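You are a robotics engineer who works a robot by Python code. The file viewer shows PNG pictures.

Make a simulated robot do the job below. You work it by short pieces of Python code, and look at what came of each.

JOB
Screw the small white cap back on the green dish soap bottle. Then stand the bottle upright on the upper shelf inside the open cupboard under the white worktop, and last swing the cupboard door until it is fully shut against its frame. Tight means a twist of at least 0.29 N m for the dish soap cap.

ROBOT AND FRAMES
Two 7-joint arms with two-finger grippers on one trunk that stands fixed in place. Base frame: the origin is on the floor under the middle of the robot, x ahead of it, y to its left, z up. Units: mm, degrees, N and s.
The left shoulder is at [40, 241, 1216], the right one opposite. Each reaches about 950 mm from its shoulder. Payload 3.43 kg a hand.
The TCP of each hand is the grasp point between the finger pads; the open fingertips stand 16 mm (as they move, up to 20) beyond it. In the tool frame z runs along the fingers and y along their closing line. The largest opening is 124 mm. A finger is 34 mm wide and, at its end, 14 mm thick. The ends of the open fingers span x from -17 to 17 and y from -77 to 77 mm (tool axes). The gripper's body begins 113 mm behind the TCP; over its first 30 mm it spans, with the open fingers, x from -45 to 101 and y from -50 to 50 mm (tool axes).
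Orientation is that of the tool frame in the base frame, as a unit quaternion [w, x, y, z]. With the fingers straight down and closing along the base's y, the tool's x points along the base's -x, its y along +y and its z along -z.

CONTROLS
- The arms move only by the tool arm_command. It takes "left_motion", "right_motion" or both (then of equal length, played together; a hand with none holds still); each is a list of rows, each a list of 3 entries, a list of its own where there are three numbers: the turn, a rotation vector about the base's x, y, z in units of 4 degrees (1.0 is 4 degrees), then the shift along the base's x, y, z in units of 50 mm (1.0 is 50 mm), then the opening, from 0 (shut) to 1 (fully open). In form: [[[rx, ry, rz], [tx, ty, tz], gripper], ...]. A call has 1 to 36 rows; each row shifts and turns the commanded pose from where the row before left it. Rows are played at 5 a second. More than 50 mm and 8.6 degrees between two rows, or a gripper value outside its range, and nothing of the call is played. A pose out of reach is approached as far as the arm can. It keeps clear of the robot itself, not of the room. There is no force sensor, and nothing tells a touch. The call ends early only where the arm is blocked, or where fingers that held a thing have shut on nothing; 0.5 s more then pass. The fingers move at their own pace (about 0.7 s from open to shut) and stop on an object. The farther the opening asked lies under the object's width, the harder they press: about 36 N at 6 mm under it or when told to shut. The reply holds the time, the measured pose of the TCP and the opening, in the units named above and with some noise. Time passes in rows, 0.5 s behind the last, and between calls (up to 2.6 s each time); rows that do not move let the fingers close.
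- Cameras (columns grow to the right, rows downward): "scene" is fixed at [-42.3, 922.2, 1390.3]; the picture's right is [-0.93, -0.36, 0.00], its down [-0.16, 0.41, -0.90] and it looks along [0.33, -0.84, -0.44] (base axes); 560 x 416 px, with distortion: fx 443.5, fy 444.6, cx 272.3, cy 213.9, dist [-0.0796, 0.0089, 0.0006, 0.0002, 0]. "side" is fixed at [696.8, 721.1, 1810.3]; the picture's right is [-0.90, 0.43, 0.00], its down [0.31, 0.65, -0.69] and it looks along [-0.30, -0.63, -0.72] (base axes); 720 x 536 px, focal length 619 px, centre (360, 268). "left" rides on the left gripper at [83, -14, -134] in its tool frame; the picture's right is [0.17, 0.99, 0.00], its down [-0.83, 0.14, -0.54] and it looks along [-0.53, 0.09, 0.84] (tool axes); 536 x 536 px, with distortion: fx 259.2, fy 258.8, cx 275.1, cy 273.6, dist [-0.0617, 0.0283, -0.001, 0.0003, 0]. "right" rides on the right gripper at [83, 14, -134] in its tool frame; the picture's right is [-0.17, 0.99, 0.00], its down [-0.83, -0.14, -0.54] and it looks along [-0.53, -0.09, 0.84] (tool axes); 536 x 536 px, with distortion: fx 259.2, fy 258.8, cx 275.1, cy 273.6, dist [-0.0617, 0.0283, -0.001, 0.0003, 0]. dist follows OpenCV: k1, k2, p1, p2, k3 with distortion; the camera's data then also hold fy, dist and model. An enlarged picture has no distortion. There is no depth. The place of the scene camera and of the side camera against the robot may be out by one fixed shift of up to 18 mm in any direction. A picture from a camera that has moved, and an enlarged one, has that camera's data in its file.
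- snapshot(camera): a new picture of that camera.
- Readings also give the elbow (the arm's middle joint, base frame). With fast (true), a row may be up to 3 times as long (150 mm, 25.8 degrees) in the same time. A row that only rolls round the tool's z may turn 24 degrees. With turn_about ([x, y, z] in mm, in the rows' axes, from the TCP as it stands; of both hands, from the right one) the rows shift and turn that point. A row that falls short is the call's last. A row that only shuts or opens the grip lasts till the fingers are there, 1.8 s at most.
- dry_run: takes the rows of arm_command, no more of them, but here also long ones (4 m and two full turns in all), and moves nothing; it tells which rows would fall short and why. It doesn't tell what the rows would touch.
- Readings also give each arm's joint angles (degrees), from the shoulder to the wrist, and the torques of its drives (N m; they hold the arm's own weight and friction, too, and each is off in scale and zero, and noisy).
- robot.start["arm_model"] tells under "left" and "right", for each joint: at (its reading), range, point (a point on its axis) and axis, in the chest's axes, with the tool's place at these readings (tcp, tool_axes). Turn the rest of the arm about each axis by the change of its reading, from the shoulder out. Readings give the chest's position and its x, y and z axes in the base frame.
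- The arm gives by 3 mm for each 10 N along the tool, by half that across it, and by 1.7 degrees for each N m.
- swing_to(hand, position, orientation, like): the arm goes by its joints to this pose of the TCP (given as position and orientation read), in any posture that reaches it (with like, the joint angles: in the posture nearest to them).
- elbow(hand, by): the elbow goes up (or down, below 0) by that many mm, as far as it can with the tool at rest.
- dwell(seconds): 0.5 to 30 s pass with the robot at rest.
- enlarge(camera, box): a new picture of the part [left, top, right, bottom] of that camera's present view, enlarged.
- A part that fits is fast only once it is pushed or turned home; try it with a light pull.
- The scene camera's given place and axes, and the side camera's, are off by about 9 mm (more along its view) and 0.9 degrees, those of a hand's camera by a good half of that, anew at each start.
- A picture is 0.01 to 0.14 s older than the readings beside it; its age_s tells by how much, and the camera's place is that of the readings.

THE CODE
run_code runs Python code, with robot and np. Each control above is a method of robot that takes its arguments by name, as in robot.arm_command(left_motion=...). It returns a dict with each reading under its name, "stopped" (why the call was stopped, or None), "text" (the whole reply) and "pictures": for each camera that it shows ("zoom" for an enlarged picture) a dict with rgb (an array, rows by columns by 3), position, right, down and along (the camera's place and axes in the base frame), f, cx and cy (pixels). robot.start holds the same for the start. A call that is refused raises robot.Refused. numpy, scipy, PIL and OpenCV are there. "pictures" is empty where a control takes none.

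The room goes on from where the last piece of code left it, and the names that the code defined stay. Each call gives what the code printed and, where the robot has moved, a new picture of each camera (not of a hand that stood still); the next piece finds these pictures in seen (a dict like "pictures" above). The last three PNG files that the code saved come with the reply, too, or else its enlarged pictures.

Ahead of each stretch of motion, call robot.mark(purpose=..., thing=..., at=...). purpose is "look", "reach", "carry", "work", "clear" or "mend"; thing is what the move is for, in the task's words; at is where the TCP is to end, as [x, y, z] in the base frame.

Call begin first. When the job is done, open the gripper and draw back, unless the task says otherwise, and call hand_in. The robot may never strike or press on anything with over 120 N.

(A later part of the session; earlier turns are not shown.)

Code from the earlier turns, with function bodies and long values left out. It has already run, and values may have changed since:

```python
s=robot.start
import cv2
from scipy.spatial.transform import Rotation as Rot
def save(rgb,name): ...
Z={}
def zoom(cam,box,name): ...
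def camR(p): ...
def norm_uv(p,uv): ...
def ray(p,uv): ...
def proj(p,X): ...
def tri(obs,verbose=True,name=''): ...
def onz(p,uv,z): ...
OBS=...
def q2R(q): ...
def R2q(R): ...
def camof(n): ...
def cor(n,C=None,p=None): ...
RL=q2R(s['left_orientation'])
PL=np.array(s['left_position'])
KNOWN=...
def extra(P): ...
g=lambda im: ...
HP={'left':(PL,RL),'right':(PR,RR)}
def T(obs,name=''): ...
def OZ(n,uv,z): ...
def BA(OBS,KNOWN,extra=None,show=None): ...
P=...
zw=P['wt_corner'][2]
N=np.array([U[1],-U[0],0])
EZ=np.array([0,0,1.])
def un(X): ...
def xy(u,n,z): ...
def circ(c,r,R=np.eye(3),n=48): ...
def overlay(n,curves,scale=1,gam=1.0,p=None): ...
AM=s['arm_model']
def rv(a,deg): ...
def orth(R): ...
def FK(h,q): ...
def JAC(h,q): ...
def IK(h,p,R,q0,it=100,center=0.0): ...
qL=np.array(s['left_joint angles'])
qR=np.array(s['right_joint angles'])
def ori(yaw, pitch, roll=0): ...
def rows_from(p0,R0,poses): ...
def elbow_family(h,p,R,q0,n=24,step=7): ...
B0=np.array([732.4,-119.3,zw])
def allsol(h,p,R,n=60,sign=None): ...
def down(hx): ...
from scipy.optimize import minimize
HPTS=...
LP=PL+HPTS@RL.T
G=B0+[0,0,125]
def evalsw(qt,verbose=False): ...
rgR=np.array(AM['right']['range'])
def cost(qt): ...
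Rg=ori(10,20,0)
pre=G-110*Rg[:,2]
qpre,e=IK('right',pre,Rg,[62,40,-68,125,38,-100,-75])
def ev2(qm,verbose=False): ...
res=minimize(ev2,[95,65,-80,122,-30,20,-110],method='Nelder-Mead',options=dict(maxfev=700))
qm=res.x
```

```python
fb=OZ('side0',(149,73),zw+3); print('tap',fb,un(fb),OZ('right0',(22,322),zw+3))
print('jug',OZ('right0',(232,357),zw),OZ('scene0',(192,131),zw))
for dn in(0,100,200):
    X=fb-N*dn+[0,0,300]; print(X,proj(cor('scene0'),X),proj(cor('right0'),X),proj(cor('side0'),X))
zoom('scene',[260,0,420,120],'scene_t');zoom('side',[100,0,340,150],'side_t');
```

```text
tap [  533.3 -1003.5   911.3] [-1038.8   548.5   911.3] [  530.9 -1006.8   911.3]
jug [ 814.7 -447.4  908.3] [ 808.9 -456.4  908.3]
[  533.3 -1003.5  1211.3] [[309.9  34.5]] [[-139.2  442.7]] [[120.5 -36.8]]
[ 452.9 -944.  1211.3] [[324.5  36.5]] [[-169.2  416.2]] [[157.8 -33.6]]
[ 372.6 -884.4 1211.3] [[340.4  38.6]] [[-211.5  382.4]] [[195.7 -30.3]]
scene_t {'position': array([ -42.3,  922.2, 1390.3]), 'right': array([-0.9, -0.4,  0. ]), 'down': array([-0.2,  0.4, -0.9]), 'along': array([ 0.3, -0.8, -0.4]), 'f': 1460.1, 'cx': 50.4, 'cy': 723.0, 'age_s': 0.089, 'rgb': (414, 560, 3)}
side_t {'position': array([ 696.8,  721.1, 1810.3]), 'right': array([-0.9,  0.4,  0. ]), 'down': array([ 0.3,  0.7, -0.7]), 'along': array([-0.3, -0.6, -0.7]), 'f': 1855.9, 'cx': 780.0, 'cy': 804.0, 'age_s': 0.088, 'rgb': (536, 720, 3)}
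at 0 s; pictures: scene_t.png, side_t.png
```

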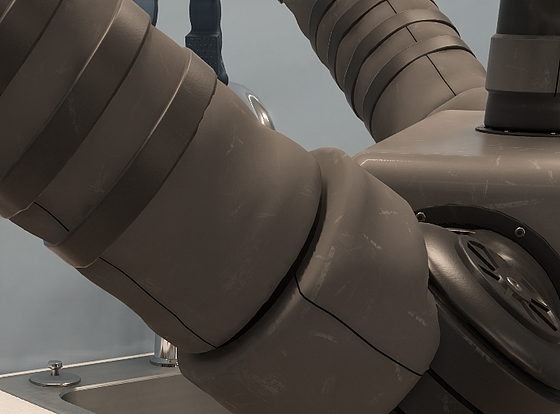

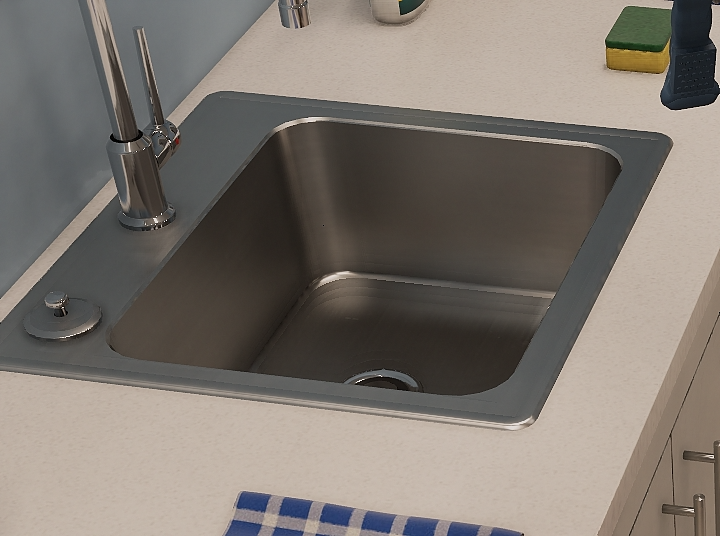

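```python
pre=G-130*Rg[:,2]
qpre,e=IK('right',pre,Rg,qpre)
qm=np.array([84,74,-88,128,-23,22,-103.]); ev2(qm,True)
ST=dict(s); LOG=[]
def upd(r,show=True):
    ST.update({k:v for k,v in r.items() if k!='pictures'}); LOG.append({k:v for k,v in r.items() if k!='pictures'})
    if show: print(r['text'])
    return r
def pose(h): return np.array(ST[h+'_position'],float),q2R(ST[h+'_orientation'])
pm,Rm,_,_=FK('right',qm)
robot.mark(purpose='reach',thing='green dish soap bottle',at=G.tolist())
upd(robot.swing_to(hand='right',position=pm.tolist(),orientation=R2q(Rm),like=qm.tolist()))
if not ST['stopped'] and np.abs(np.array(ST['right_joint angles'])-qm).max()<25:
    upd(robot.swing_to(hand='right',position=pre.tolist(),orientation=R2q(Rg),like=qpre.tolist()))
```

```text
[ 290. -178. 1319.] [0.0, 0.0, -1.0] [-1.0, 0.08, 0.0] [ 256. -470. 1406.]
[ 318. -161. 1271.] [-0.09, 0.18, -0.98] [-1.0, 0.02, 0.09] [ 261. -495. 1363.]
[ 330. -131. 1233.] [-0.19, 0.42, -0.89] [-0.98, 0.02, 0.22] [ 258. -517. 1322.]
[ 340.  -98. 1212.] [-0.25, 0.66, -0.71] [-0.92, 0.06, 0.38] [ 246. -538. 1283.]
[ 363.  -74. 1205.] [-0.2, 0.86, -0.46] [-0.8, 0.13, 0.58] [ 227. -556. 1250.]
[ 407.  -72. 1195.] [-0.0, 0.97, -0.23] [-0.59, 0.19, 0.78] [ 201. -572. 1223.]
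[ 464. -102. 1163.] [0.3, 0.95, -0.11] [-0.29, 0.2, 0.93] [ 170. -585. 1203.]
[ 511.  -91. 1178.] [0.47, 0.88, -0.02] [-0.23, 0.15, 0.96] [ 195. -574. 1193.]
[ 553.  -90. 1181.] [0.64, 0.77, 0.01] [-0.14, 0.11, 0.98] [ 217. -561. 1180.]
[ 587.  -98. 1169.] [0.78, 0.63, -0.02] [-0.04, 0.07, 1.0] [ 238. -547. 1164.]
[ 609. -111. 1145.] [0.87, 0.48, -0.1] [0.08, 0.05, 1.0] [ 256. -531. 1146.]
[ 617. -126. 1112.] [0.92, 0.32, -0.21] [0.21, 0.04, 0.98] [ 271. -513. 1127.]
[ 612. -141. 1078.] [0.93, 0.16, -0.34] [0.34, 0.06, 0.94] [ 283. -494. 1106.]
L 538.2892068021648 A 196.13310061785614 cl 65.21038277794803 db 115.55195141998102
time: 3.6
left_position: [329.1, 85.7, 1323.6]
left_orientation: [0.0, 0.039, 0.999, 0.0]
left_width: 124.2
left_joint angles: [128.5, 28.4, -74.7, 103.6, -102.4, 143.0, -152.3]
left_joint torques: [21.03, -1.39, 4.58, -3.97, -0.01, 0.01, -0.03]
left_elbow: [299.4, 388.2, 1433.8]
right_position: [464.0, -101.6, 1162.9]
right_orientation: [-0.297, 0.516, 0.537, 0.597]
right_width: 123.8
right_joint angles: [85.0, 74.0, -89.1, 128.0, -22.3, 21.9, -103.4]
right_joint torques: [12.3, 1.19, 9.34, -0.07, 0.34, -0.2, 0.01]
right_elbow: [170.3, -586.8, 1203.7]
chest position: [-0.4, 0.2, 1215.5]
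chest axes: [[1.0, 0.0, 0.0], [0.0, 1.0, 0.0], [0.0, 0.0, 1.0]]
time: 6.7
left_position: [329.1, 85.7, 1323.5]
left_orientation: [0.0, 0.039, 0.999, 0.0]
left_width: 124.2
left_joint angles: [128.5, 28.4, -74.7, 103.6, -102.4, 143.0, -152.3]
left_joint torques: [20.42, 0.25, 5.12, -3.89, 0.05, 0.01, -0.05]
left_elbow: [299.4, 388.2, 1433.8]
right_position: [612.8, -141.5, 1077.1]
right_orientation: [-0.05, 0.816, 0.072, 0.572]
right_width: 123.8
right_joint angles: [64.9, 48.5, -71.7, 129.8, 36.3, -86.2, -82.4]
right_joint torques: [16.78, 2.41, 9.58, 1.71, -0.92, -0.23, 0.0]
right_elbow: [285.1, -498.7, 1110.9]
chest position: [-0.4, 0.2, 1215.5]
chest axes: [[1.0, 0.0, 0.0], [0.0, 1.0, 0.0], [0.0, 0.0, 1.0]]
at 7 s; pictures: scene, right, side
```

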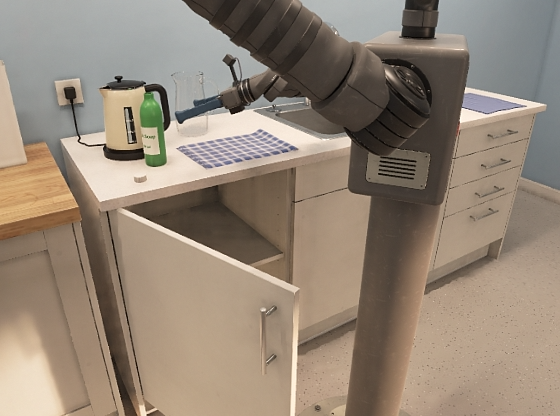

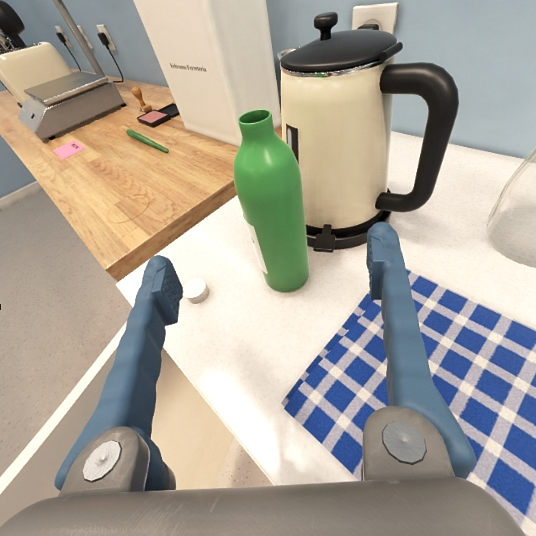

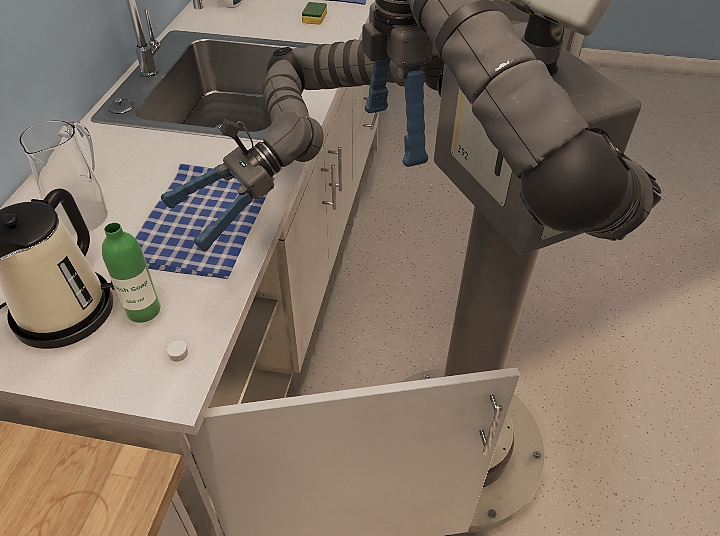

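```python
def zoom(cam,box,name,sv=True):
    p=robot.enlarge(camera=cam,box=[int(b) for b in box])['pictures']['zoom']; Z[name]=p
    if cam in('left','right'): p['hand']=pose(cam)
    if sv: save(p['rgb'],name+'.png')
    return p
Z['right1']=seen['right']
a=zoom('right',[212,75,302,165],'right1_m',False);b=zoom('right',[105,235,215,345],'right1_c',False);c=zoom('right',[270,255,440,425],'right1_cl')
save(np.hstack([a['rgb'],b['rgb']]),'a.png')
d=zoom('side',[150,105,330,255],'side1_h',False); save(g(d['rgb']),'d.png')
for n,ks in [('right1_m',['mouth']),('right1_c',['cap','wt_corner']),('right1_cl',['cloth1','cloth80','cloth84'])]:
    for k in ks: print(n,k,proj(cor(n),P[k]))
p1,R1=pose('right')
print(proj(cor('side1_h'),[p1+R1@v for v in ([15.4,38.4,-102.6],[15.4,-38.4,-102.6],[12.6,56.9,-17.3],[12.6,63.9,8.3],[12.6,-56.9,-17.3])]))
```

```text
right1_m mouth [[272.  260.4]]
right1_c cap [[441.7 261. ]]
right1_c wt_corner [[ 58.9 247.8]]
right1_cl cloth1 [[ 44.5 469.7]]
right1_cl cloth80 [[145.  446.5]]
right1_cl cloth84 [[373.6 169.2]]
[[285.6 220.5]
 [357.3 299.4]
 [136.4 307.8]
 [ 89.6 331.5]
 [235.5 432.2]]
at 7 s; pictures: right1_cl.png, a.png, d.png
```

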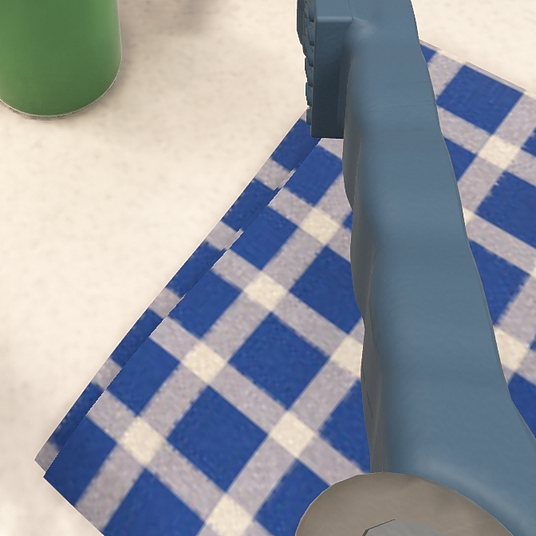

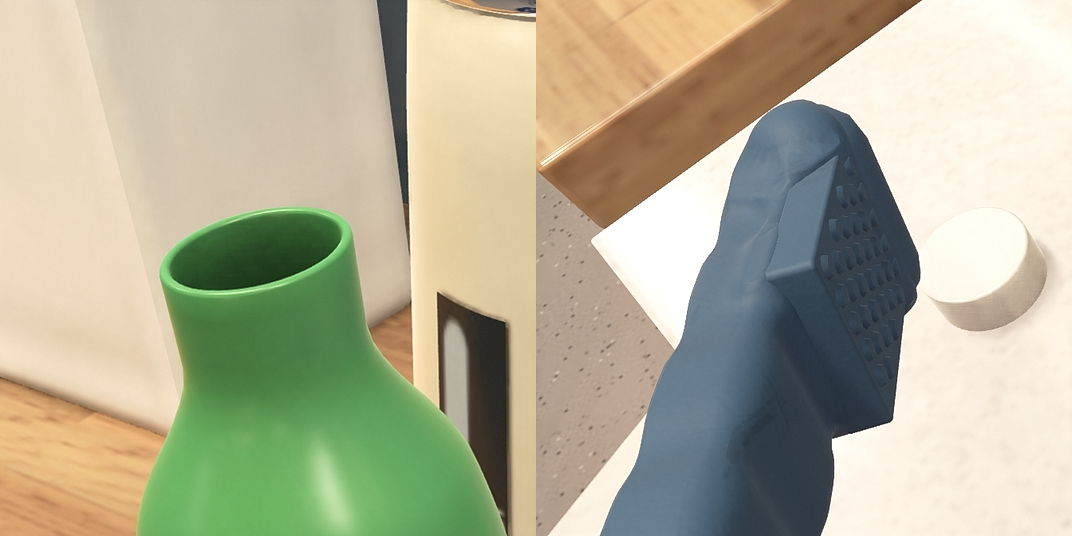

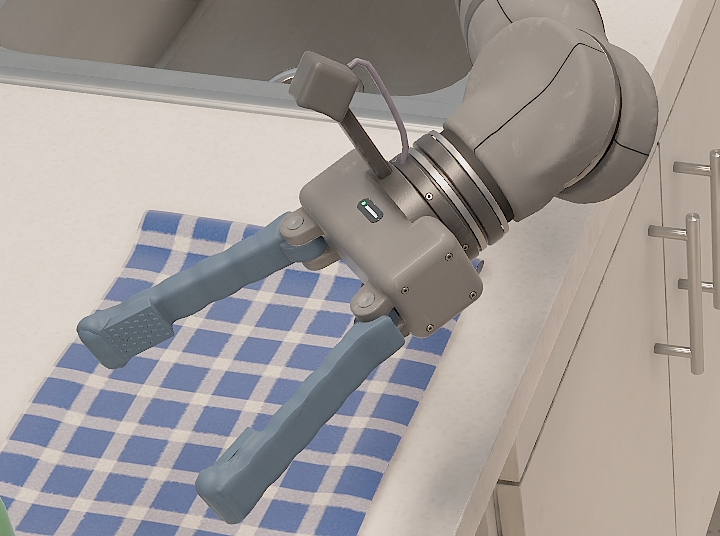

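```python
OBS['mouth'].append(('right1_m',(257,251.5))); OBS['cap'].append(('right1_c',(438,255))); OBS['wt_corner'].append(('right1_c',(54,240)))
OBS['cloth1'].append(('right1_cl',(34,460))); OBS['cloth80'].append(('right1_cl',(141,440)))
KNOWN+= [('side1_h',(293,222),p1+R1@[15.4,38.4,-102.6],1.2),('side1_h',(365,299),p1+R1@[15.4,-38.4,-102.6],1.2)]
COR,P=BA(OBS,KNOWN,extra,show=['mouth','cap','wt_corner','cloth1','cloth80','shelf_r','door_tip_out','door_tip_in','handle_top','boltA'])
```

```text
scene [-1.04, -0.07, -0.17, 5.84, 9.25, 6.07] [0.13, 0.09, 0.11, 1.85, 2.8, 2.36]
side [0.01, 0.24, -0.33, 8.67, 7.1, -1.2] [0.11, 0.08, 0.08, 1.78, 2.23, 1.61]
left [0.19, 0.77, -0.01, -0.7, 3.32, 12.27] [0.07, 0.05, 0.05, 0.17, 0.62, 0.83]
right [0.03, -0.32, -0.35, 4.09, -1.25, 1.58] [0.07, 0.04, 0.05, 0.2, 0.66, 0.9]
mouth [ 733.2 -117.5 1120. ] sd [0.8 0.4 0.8] px [1.2 0.3 1.8 0.4 2.6]
cap [699.4   7.6 925.3] sd [0.7 0.5 1. ] px [0.3 0.8 0.3 0.8]
wt_corner [712.1 159.4 909.3] sd [0.7 0.7 1. ] px [1.1 0.3 0.4 0.8 0.8]
door_tip_out [156.4 283.7 875. ] sd [0.8 0.9 1.7] px [0.3 0.7 0.6]
door_tip_in [152.2 268.7 875.9] sd [0.8 0.8 1.7] px [0.2 0.2 0.2]
handle_top [210.2 309.8 839.8] sd [0.6 0.9 1.4] px [0.9 0.3 0.5 0.1]
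shelf_r [ 414.  -367.7  521.7] sd [1.1 1.6 2.9] px [0.8 0.2 0.9 0.4]
cloth1 [ 567.4 -128.2  910.9] sd [0.6 0.5 1.1] px [1.  1.7 1.3 2. ]
cloth80 [ 576.2 -162.8  916.6] sd [0.7 0.4 1.2] px [0.6 0.7 0.8]
boltA [ -31.7 -242.    50.2] sd [1.  1.2 4.4] px [1.4 0.2 0.7]
side_f [-0.7  3.8]
side_f [-0.9  3.1]
side_f [-1.8  3.9]
side_f [-1.7  2.2]
side1_h [-5.2 -1.6]
side1_h [-6.   0.4]
A [12.6 64.2  7.5] [2.1 1.9 0.6 0.8]
B [ 12.7  57.1 -18.3] [0.9 1.5 1.4 0.9]
C [-12.7  57.2 -18.3] [1.7 0.7 0.5 2.3]
D [  15.3   38.7 -103.8] [2.4 2.3 0.6 0.9]
at 7 s; pictures: none, as the robot has not moved
```

```python
from scipy.interpolate import CubicSpline, PchipInterpolator
zw=909.3; W0=P['wt_corner'].copy(); W0[2]=0
B0=np.array([733.2,-117.3,zw]); G=B0+[0,0,125]+1.5*Rg[:,2]
GRIP={'left':1.,'right':1.}
def ease(n,a=0.3):
    t=np.linspace(0,1,2001); v=np.minimum(1,np.minimum(t,1-t)/a); v=np.sin(v*np.pi/2); c=np.cumsum(v); c=(c-c[0])/(c[-1]-c[0])
    return np.interp(np.arange(1,n+1)/n,t,c)
def bez(pts,ss):
    pts=np.array(pts,float); t=np.linspace(0,1,400); from math import comb
    n=len(pts)-1; C=sum(comb(n,i)*((1-t)**(n-i)*t**i)[:,None]*pts[i] for i in range(n+1))
    L=np.concatenate([[0],np.cumsum(np.linalg.norm(np.diff(C,axis=0),axis=1))])
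    if L[-1]<1e-6: return np.repeat(pts[:1],len(ss),0)
    return np.stack([np.interp(np.array(ss)*L[-1],L,C[:,k]) for k in range(3)],1)
def slerp(R0,R1,s_): return Rot.from_rotvec(s_*Rot.from_matrix(R1@R0.T).as_rotvec()).as_matrix()@R0
def path(h,pts,R1=None,n=8,grip=None,start=None):
    p0,R0=pose(h) if start is None else start; R1=R0 if R1 is None else R1; ss=ease(n); ps=bez([p0]+list(pts),ss)
    g0=GRIP[h]; g1=g0 if grip is None else grip
    return [(p,slerp(R0,R1,s_),g0+(g1-g0)*min(1,1.5*s_)) for p,s_ in zip(ps,ss)]
def dry(h,poses):
    r=robot.dry_run(**{h+'_motion':rows_from(*pose(h),poses)}); print('dry:',r['text']); return 'every row' in r['text']
def play(h,poses,show=True,**kw):
    rows=rows_from(*pose(h),poses)
    r=upd(robot.arm_command(**{h+'_motion':rows},**kw),False); GRIP[h]=poses[-1][2]
    if show: rep(h,poses[-1])
    return r
def rep(h,tgt=None):
    p,R=pose(h)
    print('t',ST['time'],'stopped',ST['stopped'],h,p,'w',ST[h+'_width'],'q',ST[h+'_joint angles'],'tau',ST[h+'_joint torques'],'elbow',ST[h+'_elbow'])
    if tgt is not None: print('   err',p-tgt[0],np.round(np.degrees(Rot.from_matrix(R@tgt[1].T).as_rotvec()),2).tolist())
ps=path('right',[G],Rg,n=7,grip=94/124)
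if dry('right',ps):
    robot.mark(purpose='reach',thing='green dish soap bottle',at=G.tolist())
    ps+=[(G,Rg,0.58),(G,Rg,0.0)]
    r=play('right',ps); print(r['text'])
```

```text
dry: every row is in reach
t 10.0 stopped None right [ 732.8 -117.6 1034.8] w 60.1 q [66.7, 37.2, -74.7, 103.2, 28.2, -67.5, -91.4] tau [20.39, 1.19, 10.25, 2.36, -0.87, -0.03, -0.03] elbow [328.4, -438.6, 1102.1]
   err [-1.8 -0.5  1. ] [-0.14, 0.02, -0.01]
time: 10.0
left_position: [329.1, 85.6, 1323.5]
left_orientation: [0.0, 0.039, 0.999, 0.0]
left_width: 124.2
left_joint angles: [128.5, 28.4, -74.7, 103.6, -102.4, 143.0, -152.3]
left_joint torques: [21.09, -0.61, 4.9, -3.96, 0.0, 0.08, -0.02]
left_elbow: [299.4, 388.2, 1433.8]
right_position: [732.8, -117.6, 1034.8]
right_orientation: [-0.049, 0.816, 0.072, 0.571]
right_width: 60.1
right_joint angles: [66.7, 37.2, -74.7, 103.2, 28.2, -67.5, -91.4]
right_joint torques: [20.39, 1.19, 10.25, 2.36, -0.87, -0.03, -0.03]
right_elbow: [328.4, -438.6, 1102.1]
right joints allow a turn about the tool's z of: [210.0, -140.0]
chest position: [-0.4, 0.2, 1215.5]
chest axes: [[1.0, 0.0, 0.0], [0.0, 1.0, 0.0], [0.0, 0.0, 1.0]]
at 10 s; pictures: scene, right, side
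```

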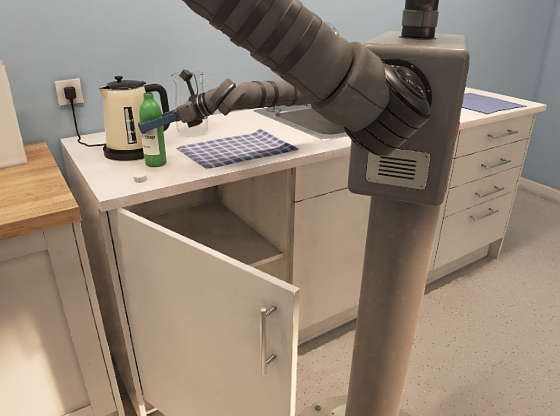

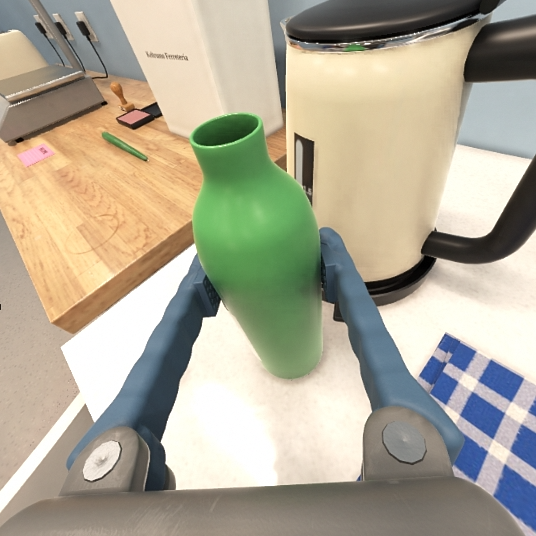

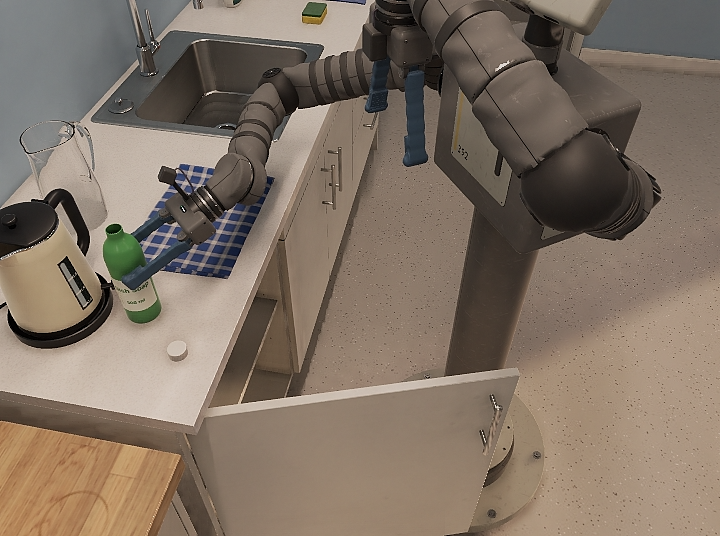

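```python
Z['right2']=seen['right']; Z['right2']['hand']=pose('right')
GP,GR=pose('right')
a=zoom('right',[180,95,290,205],'right2_m',False)
m=P['mouth']
save(overlay('right2_m',[circ(m,13.3)],2),'a.png')
save(overlay('right2',[circ(m,13.3),circ([m[0],m[1],zw+4],31.3)],2),'b.png')
def follow(h,q,poses):
    out=[]
    for p,R,_ in poses:
        q,e=IK(h,np.array(p),R,q); out.append((q,e))
    return out
print(follow('right',np.array(LOG[1]['right_joint angles']),ps)[-1])
```

```text
(array([ 66.8,  37.2, -75. , 102.9,  27.9, -67. , -91.2]), np.float64(6.292078491789487e-05))
at 10 s; pictures: a.png, b.png
```

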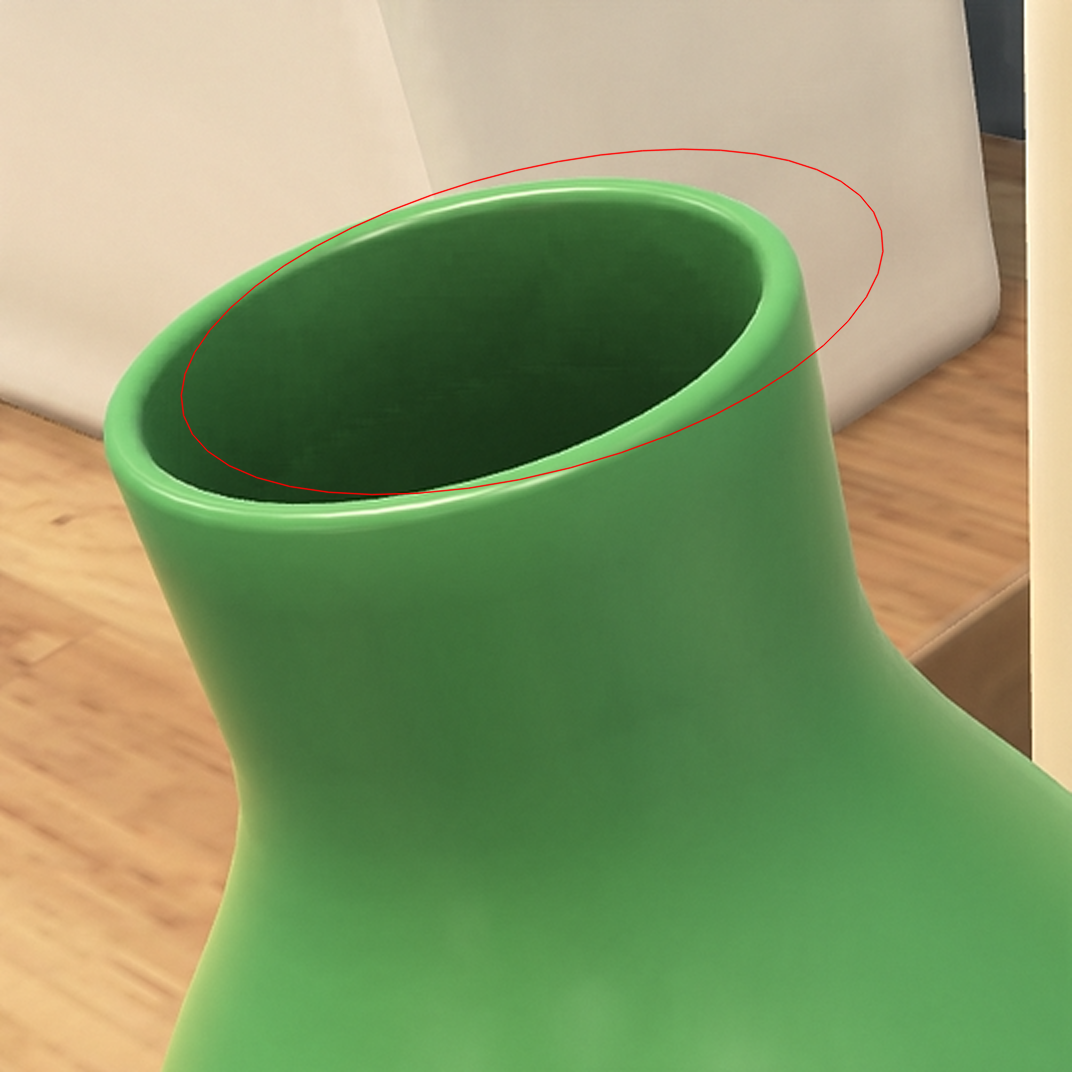

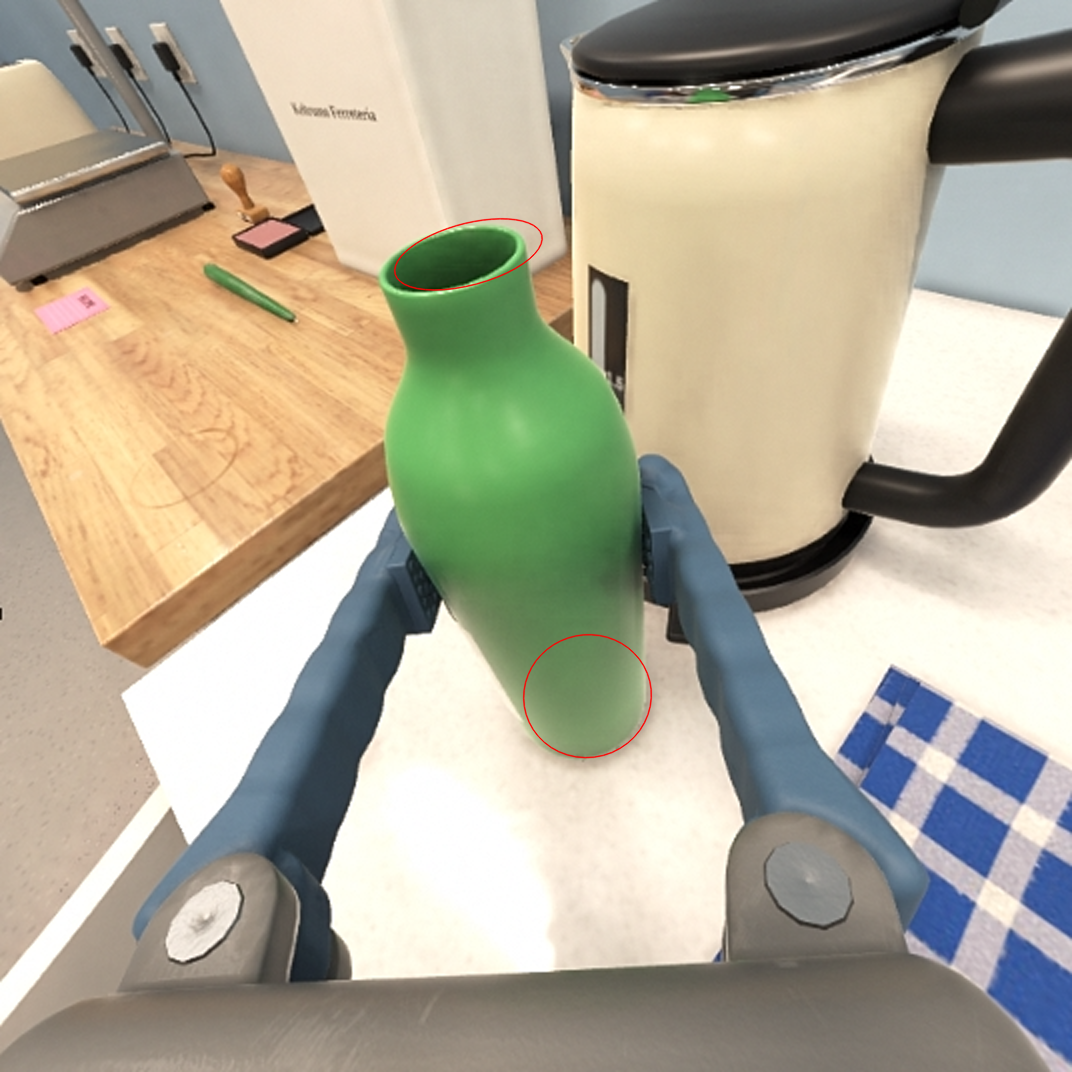

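```python
a=zoom('side',[70,205,230,375],'side2_b',False);b=zoom('scene',[100,80,210,190],'scene2_b',False)
save(np.hstack([a['rgb'][30:400,180:430],Z['side_b']['rgb'][30:400,180:430],b['rgb'][20:390,180:400],Z['scene_b']['rgb'][20:390,180:400]]),'a.png')
c=zoom('right',[180,205,360,385],'right2_p',False); save(cv2.resize(g(c['rgb']).astype(np.uint8),None,fx=2,fy=2,interpolation=cv2.INTER_CUBIC),'b.png')
def shift(A,B,box):
    l,t,r_,b_=box; T_=A[t:b_,l:r_].astype(np.float32); S=B[t-12:b_+12,l-12:r_+12].astype(np.float32)
    res=cv2.matchTemplate(S,T_,cv2.TM_CCOEFF_NORMED); res=cv2.resize(res,None,fx=10,fy=10,interpolation=cv2.INTER_CUBIC); _,mx,_,loc=cv2.minMaxLoc(res)
    return (np.array(loc)+.5)/10-.5-12,mx
print(shift(Z['side_b']['rgb'],a['rgb'],(210,50,280,100)),shift(Z['scene_b']['rgb'],b['rgb'],(230,42,285,80)))
print(shift(Z['side_b']['rgb'],a['rgb'],(280,320,400,380)),shift(Z['scene_b']['rgb'],b['rgb'],(240,290,335,335)))
```

```text
(array([3.1, 2.9]), 0.9945361018180847) (array([-0.8,  0.8]), 0.956762433052063)
(array([3.2, 3.2]), 0.9835503101348877) (array([-1.1,  1.4]), 0.9823578596115112)
at 10 s; pictures: a.png, b.png
```

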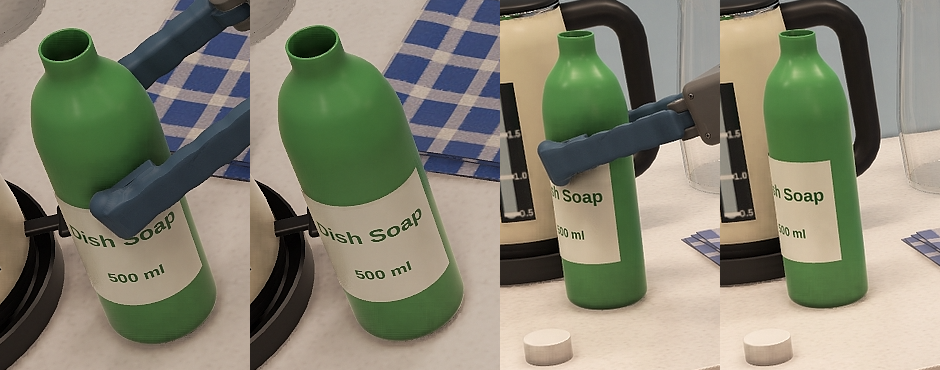

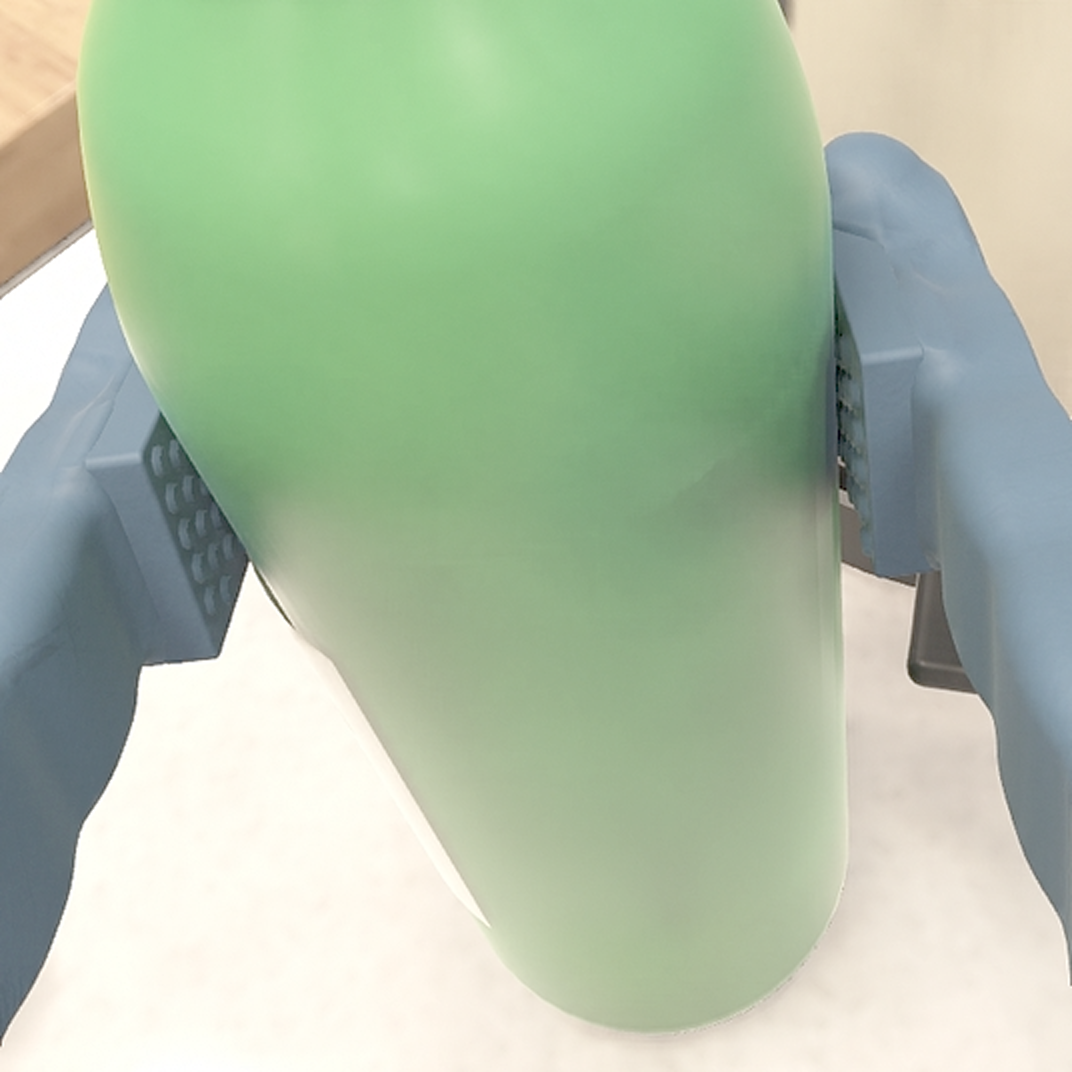

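```python
def toolcam(n):
    p=cor(n); P0,R0=Z[n]['hand']; q=dict(p); q['position']=R0.T@(p['position']-P0)
    for k in('right','down','along'): q[k]=R0.T@p[k]
    return q
def onplane(p,uv,X0,nrm):
    o,d=ray(p,uv); return o+d*((np.array(X0)-o)@nrm)/(d@nrm)
tc=toolcam('right2_p'); print(tc['position'])
for uv,x in [((141,460),12.7),((863,360),12.7),((218,657),-12.7),((876,574),-12.7)]: print(onplane(tc,np.array(uv)/2,[x,0,0],np.array([1.,0,0])))
def fitcirc2d(pts):
    A=np.c_[2*pts,np.ones(len(pts))]; c=np.linalg.lstsq(A,(pts**2).sum(1),rcond=None)[0]; r=np.sqrt(c[2]+c[:2]@c[:2]); return c[:2],r,np.linalg.norm(pts-c[:2],axis=1)-r
rim=np.array([(122,440),(170,340),(350,238),(560,190),(700,205),(780,275),(720,378),(560,468),(320,515),(180,497)])/2
for z in(1119,1120,1121):
    c,r_,e=fitcirc2d(np.array([OZ('right2_m',uv,z)[:2] for uv in rim])); print(z,c,round(r_,2),e)
MOUTH0=T([('side2_b',(245.1,74.4)),('scene2_b',(256.2,53.8))]); print(T([('side_b',(242,71.5)),('scene_b',(257,53))]))
S=np.array([572,-92,1034.8+22]); RS=ori(6,20,0)
ps=path('right',[GP+[-4,1,34],S+[50,-8,8],S],RS,n=9)
qS=follow('right',np.array(ST['right_joint angles']),ps)[-1][0]; print(qS,FK('right',qS)[2][3])
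# later: to the shelf
R2=ori(-5,20,0);R3=ori(-30,20,0)
a=path('right',[xy(-270,-75,1075),xy(-280,-75,1030),xy(-290,-75,900)],R2,n=6,start=(S,RS))
b=path('right',[xy(-300,-85,680),xy(-310,-60,670),xy(-330,150,670)],R3,n=10,start=a[-1][:2])
for (q,e),p_ in zip(follow('right',qS,a+b),a+b):
    pts=FK('right',q)[2]; print(un(p_[0]).round(),q.round(),round(e),'el',un(pts[3]).round(),'wr',un(pts[5]).round(),pts[5].round())
```

```text
[  82.1   16.1 -132.3]
[ 12.7 -34.8 -21.6]
[ 12.7  29.1 -21.5]
[-12.7 -35.8 -19.5]
[-12.7  29.1 -19.2]
1119 [ 733.5 -114. ] 12.68 [ 0.1  0.1 -0.1  0.1 -0.2  0.1  0.1  0.1 -0.2 -0. ]
1120 [ 731.1 -114.9] 12.35 [ 0.1  0.1 -0.1  0.1 -0.2  0.1  0.1  0.1 -0.2 -0. ]
1121 [ 728.7 -115.9] 12.02 [ 0.1  0.1 -0.1  0.1 -0.1  0.1  0.1  0.1 -0.2 -0. ]
 [ 732.7 -115.3 1119.7] res [0.1 0.1]
 [ 733.8 -118.  1119.8] res [0.1 0.1]
[ 733.8 -118.  1119.8]
[  58.9   37.3  -71.8  133.2   36.3 -108.1  -71.8] [ 309.9 -439.8 1064.4]
[-283.   16. 1060.] [  58.   33.  -71.  135.   38. -116.  -69.] 0 el [-700.   27. 1051.] wr [-435. -156. 1143.] [ 327.  -98. 1143.]
[-278.  -32. 1057.] [  52.   24.  -71.  136.   41. -133.  -62.] 0 el [-653.   -3. 1012.] wr [-424. -210. 1141.] [ 291.  -56. 1141.]
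[-279.  -66. 1021.] [  46.   19.  -75.  135.   35. -140.  -57.] 0 el [-639.  -35.  976.] wr [-418. -250. 1105.] [ 262.  -27. 1105.]
[-284.  -74.  970.] [  44.   20.  -82.  131.   27. -138.  -53.] 0 el [-651.  -45.  962.] wr [-415. -263. 1054.] [ 253.  -17. 1054.]
[-288.  -75.  921.] [  42.   21.  -87.  126.   22. -134.  -48.] 0 el [-660.  -51.  953.] wr [-412. -269. 1005.] [ 251.  -11. 1005.]
[-290.  -75.  900.] [  41.   21.  -89.  123.   19. -133.  -46.] 0 el [-663.  -55.  949.] wr [-411. -271.  984.] [250.  -9. 984.]
[-291.  -76.  887.] [  40.   20.  -90.  121.   18. -133.  -45.] 0 el [-663.  -59.  946.] wr [-408. -273.  971.] [249.  -6. 971.]
[-292.  -77.  850.] [  38.   19.  -92.  116.   15. -131.  -41.] 0 el [-663.  -70.  936.] wr [-402. -279.  934.] [248.   2. 934.]
[-295.  -76.  800.] [  36.   17.  -94.  107.   12. -128.  -37.] 0 el [-661.  -86.  924.] wr [-394. -284.  884.] [249.  12. 884.]
[-300.  -69.  749.] [  34.   15.  -96.   97.    9. -125.  -32.] 0 el [-656. -101.  914.] wr [-387. -282.  833.] [255.  17. 833.]
[-306.  -46.  703.] [  34.   14.  -97.   87.    8. -120.  -28.] 0 el [-649. -107.  912.] wr [-381. -263.  787.] [273.  10. 787.]
[-313.   -0.  680.] [  36.   14.  -98.   80.    8. -114.  -26.] 0 el [-645.  -98.  919.] wr [-376. -222.  764.] [310. -11. 764.]
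[-320.   51.  672.] [  39.   15.  -97.   75.    9. -108.  -26.] 0 el [-641.  -84.  931.] wr [-370. -174.  756.] [352. -35. 756.]
[-325.  100.  670.] [  42.   15.  -97.   70.   10. -103.  -27.] 0 el [-634.  -72.  942.] wr [-364. -126.  754.] [394. -57. 754.]
[-329.  137.  670.] [ 44.  15. -97.  65.  11. -99. -28.] 0 el [-627.  -65.  951.] wr [-358.  -92.  754.] [425. -74. 754.]
[-330.  150.  670.] [ 44.  15. -97.  63.  11. -97. -28.] 0 el [-624.  -63.  954.] wr [-356.  -79.  754.] [437. -80. 754.]
at 10 s; pictures: none, as the robot has not moved
```

```python
MOUTH_T=GR.T@(np.array([732.1,-114.7,1119.7])-GP); AX_T=GR.T@EZ; BASE_T=GR.T@(np.array([732.1,-114.7,zw])-GP)
print(MOUTH_T,BASE_T)
if dry('right',ps):
    robot.mark(purpose='carry',thing='green dish soap bottle',at=S.tolist())
    r=play('right',ps)
```

```text
[ 79.7  -2.8 -29.3] [-118.    -3.3   42.8]
dry: every row is in reach
t 12.5 stopped None right [ 572.9  -89.  1056.9] w 60.1 q [58.4, 36.7, -71.2, 133.0, 36.4, -108.7, -72.0] tau [17.79, 1.29, 10.21, 3.84, -2.16, -0.68, -0.01] elbow [309.5, -440.4, 1061.3]
   err [0.9 3.  0.1] [0.14, 0.15, -0.02]
at 12 s; pictures: scene, right, side
```

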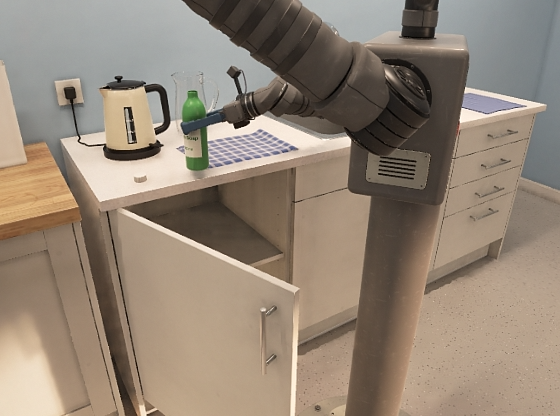

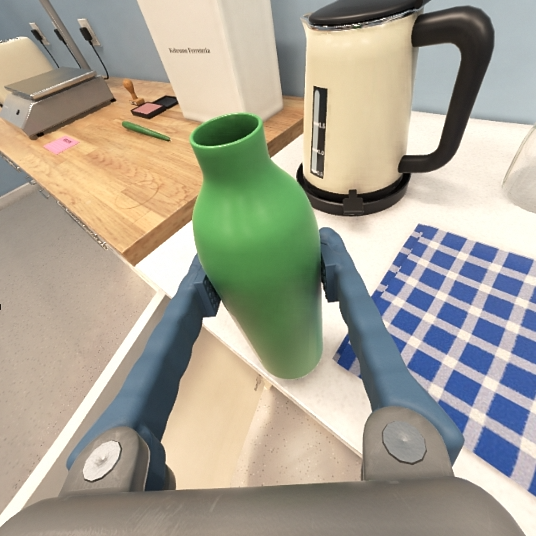

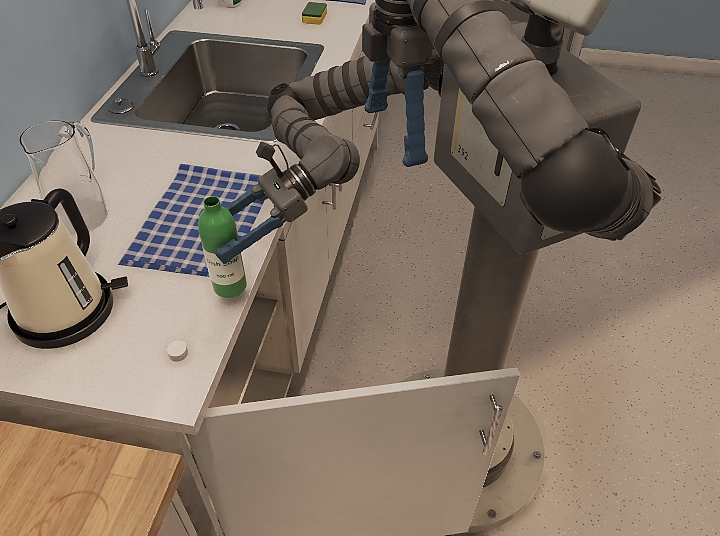

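```python
for L in [s]+LOG: print(np.array(L['right_position'])-FK('right',L['right_joint angles'])[0])
Z['right3']=seen['right']; Z['right3']['hand']=pose('right')
p,R=pose('right'); print(R.T@(seen['right']['position']-p), GR.T@(Z['right2']['position']-GP))
print('mouth',p+R@MOUTH_T,np.round(R@AX_T,4).tolist())
a=zoom('side',[165,185,285,305],'side3_b',False);b=zoom('scene',[140,80,250,180],'scene3_b',False)
m=p+R@MOUTH_T; bs=p+R@BASE_T
cv=[circ(m,13.3),circ(bs+[0,0,4],31.3)]
save(overlay('side3_b',cv),'a.png');save(overlay('scene3_b',cv,2),'b.png')
CAP=np.array([699.4,7.6,zw])
# left path: turn CCW while moving
hx0=np.degrees(np.arctan2(RL[1,0],RL[0,0])); print(hx0)
Rc=ori(-19.6,87,0); lean=Rc@down(-19.6).T
def leftpath(n=26,zt=zw+85):
    ss=ease(n,0.2); tt=np.arange(1,n+1)/n
    pp=bez([pose('left')[0],[520,110,1300],[680,60,1180],[CAP[0]-3,CAP[1]+1,zt]],ss)
    return [(p,slerp(np.eye(3),lean,s_)@down(hx0+(340.4-hx0)*s_),1-(1-66/124)*s_) for p,s_ in zip(pp,ss)]
lp=leftpath()
for (q,e),p_ in list(zip(follow('left',qL,lp),lp))[::2]+[(follow('left',qL,lp)[-1],lp[-1])]:
    pts=FK('left',q)[2]; print(p_[0].round(),q.round(),round(e),'el',pts[3].round(),'cam',(p_[0]+p_[1]@[90,-14,-134]).round())
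dry('left',lp)
```

```text
[1.1 0.2 0.1]
[0.3 0.  0.4]
[ 1.2 -1.1  0.2]
[-0.3 -0.6  0.2]
[0.7 0.9 0.2]
[  82.9   14.2 -135.2] [  82.6   12.1 -134.3]
mouth [ 572.6  -86.5 1141.8] [0.002, -0.0048, 1.0]
175.5287262077074
[ 333.   86. 1323.] [ 129.   28.  -75.  103. -103.  143. -152.] 0 el [ 298.  389. 1432.] cam [ 242.   77. 1457.]
[ 360.   89. 1319.] [ 128.   28.  -78.  100. -106.  143. -148.] 0 el [ 301.  389. 1428.] cam [ 271.   67. 1453.]
[ 404.   92. 1309.] [ 126.   28.  -81.   95. -110.  143. -140.] 0 el [ 310.  384. 1420.] cam [ 322.   50. 1442.]
[ 451.   92. 1294.] [ 124.   26.  -83.   89. -114.  142. -131.] 0 el [ 323.  374. 1408.] cam [ 382.   31. 1427.]
[ 495.   89. 1274.] [ 120.   24.  -84.   83. -118.  140. -120.] 0 el [ 339.  360. 1393.] cam [ 444.   13. 1408.]
[ 538.   84. 1250.] [ 116.   21.  -85.   77. -122.  139. -109.] 0 el [ 356.  342. 1375.] cam [ 507.   -2. 1384.]
[ 576.   76. 1221.] [ 112.   17.  -84.   70. -126.  137.  -98.] 0 el [ 371.  322. 1353.] cam [ 568.  -14. 1356.]
[ 611.   66. 1188.] [ 107.   14.  -83.   63. -130.  134.  -85.] 0 el [ 385.  299. 1328.] cam [ 626.  -22. 1323.]
[ 641.   55. 1151.] [ 103.   10.  -81.   56. -134.  131.  -72.] 0 el [ 396.  274. 1302.] cam [ 677.  -25. 1287.]
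[ 665.   42. 1110.] [  98.    6.  -79.   50. -138.  128.  -59.] 0 el [ 403.  249. 1274.] cam [ 720.  -24. 1247.]
[ 682.   29. 1066.] [  94.    2.  -77.   44. -141.  124.  -45.] 0 el [ 406.  225. 1246.] cam [ 752.  -19. 1204.]
[ 692.   17. 1024.] [  89.   -1.  -74.   39. -145.  120.  -31.] 0 el [ 406.  204. 1220.] cam [ 772.  -12. 1162.]
[696.  10. 998.] [  87.   -3.  -72.   36. -146.  117.  -22.] 0 el [ 404.  193. 1205.] cam [ 779.   -7. 1136.]
[696.   9. 994.] [  87.   -3.  -72.   36. -147.  116.  -21.] 0 el [ 404.  191. 1203.] cam [ 779.   -6. 1133.]
dry: every row is in reach
at 12 s; pictures: scene, side, a.png, b.png
```

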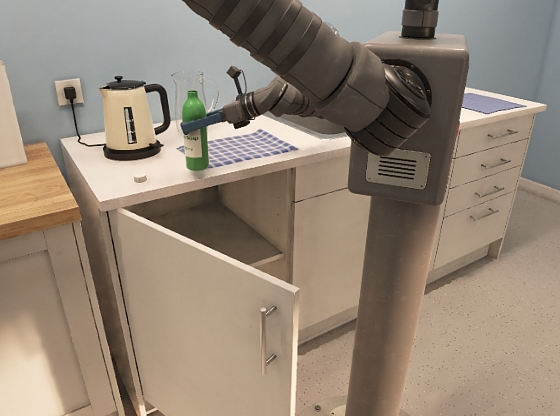

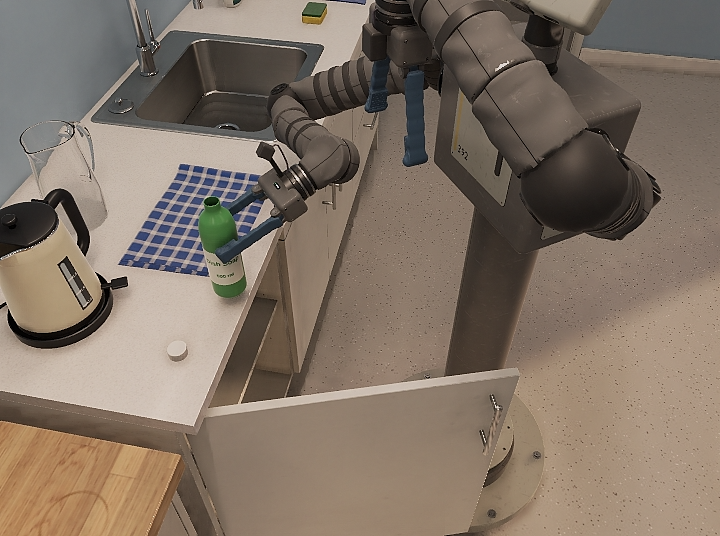

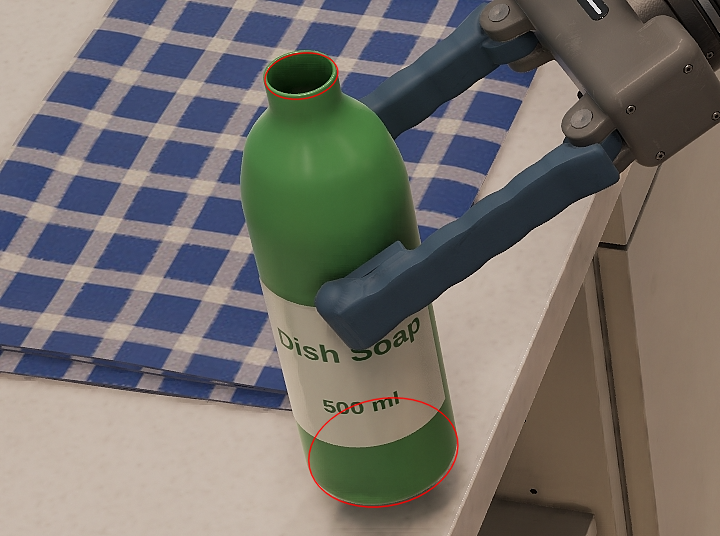

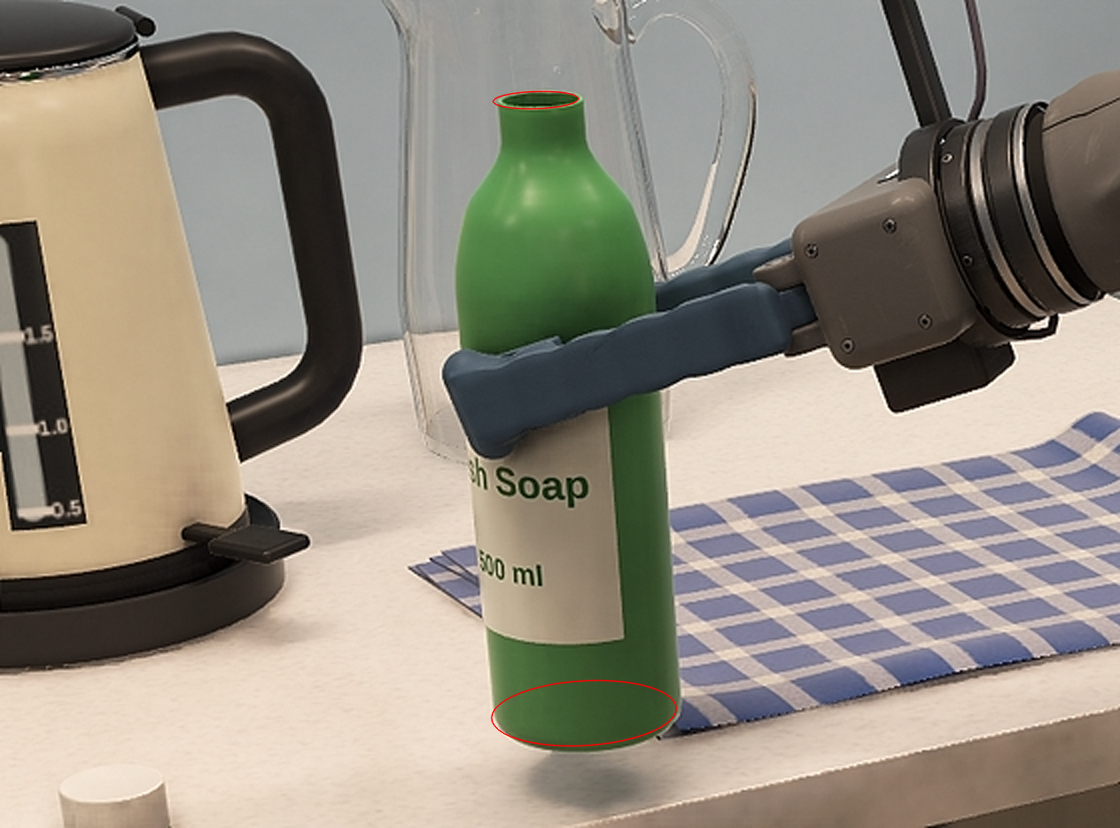

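```python
MOUNT={}
for h,(P0,R0) in HP.items():
    p=Z[h+'0']; MOUNT[h]=(R0.T@(p['position']-P0),R0.T@camR(p)); print(h,np.round(MOUNT[h][0],2).tolist())
def handof(p,h):
    R=camR(p)@MOUNT[h][1].T; return p['position']-R@MOUNT[h][0],R
for n in('right1','right1_m','right2','right2_m','right2_p','right3'): print(n,handof(Z[n],'right')[0])
r=robot.snapshot(camera='right'); print([k for k in r],r['text']); print(handof(r['pictures']['right'],'right')[0])
```

```text
left [82.79, -13.6, -133.8]
right [84.98, 15.62, -134.6]
right1 [ 610.5 -137.4 1075.8]
right1_m [ 610.5 -137.4 1075.8]
right2 [ 731.3 -114.  1032.2]
right2_m [ 731.3 -114.  1032.2]
right2_p [ 731.3 -114.  1032.2]
right3 [ 571.4  -88.  1055.1]
['stopped', 'text', 'taken', 'pictures'] taken
[ 571.4  -88.  1055.1]
at 12 s; pictures: none, as the robot has not moved
```

```python
MOUNT['right']=(np.array([82.8,13.6,-133.8]),MOUNT['right'][1])
for n,L in zip(('right0','right1','right2','right3'),[s]+LOG[1:]):
    print(n,'cam',handof(Z[n],'right')[0],'read',L['right_position'],'fk',FK('right',L['right_joint angles'])[0], np.round(np.degrees(Rot.from_matrix(handof(Z[n],'right')[1]@q2R(L['right_orientation']).T).as_rotvec()),2).tolist())
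Z['right3_p']=zoom('right',[180,205,360,385],'right3_p',False)
zoom('right',[180,95,290,205],'right3_m',False)
print(shift(Z['right2_p']['rgb'],Z['right3_p']['rgb'],(30,210,110,320)),shift(Z['right2_p']['rgb'],Z['right3_p']['rgb'],(420,160,480,280)),shift(Z['right2_m']['rgb'],Z['right3_m']['rgb'],(70,130,380,290)))
```

```text
right0 cam [ 289.5 -175.5 1319.8] read [291.5, -177.7, 1319.0] fk [ 290.4 -177.9 1318.9] [0.0, 0.0, -0.0]
right1 cam [ 610.8 -139.4 1078.1] read [612.8, -141.5, 1077.1] fk [ 611.6 -140.4 1076.9] [0.01, 0.01, 0.01]
right2 cam [ 731.7 -115.9 1034.5] read [732.8, -117.6, 1034.8] fk [ 733.1 -117.  1034.6] [0.14, 0.16, -0.04]
right3 cam [ 571.6  -90.  1057.4] read [572.9, -89.0, 1056.9] fk [ 572.2  -89.9 1056.7] [-0.01, 0.05, -0.16]
(array([ 0.1, -0.2]), 0.9733762741088867) (array([10.4, -2.4]), 0.7369076609611511) (array([0.3, 0.1]), 0.969899594783783)
at 12 s; pictures: 055_zoom.png, 056_zoom.png
```

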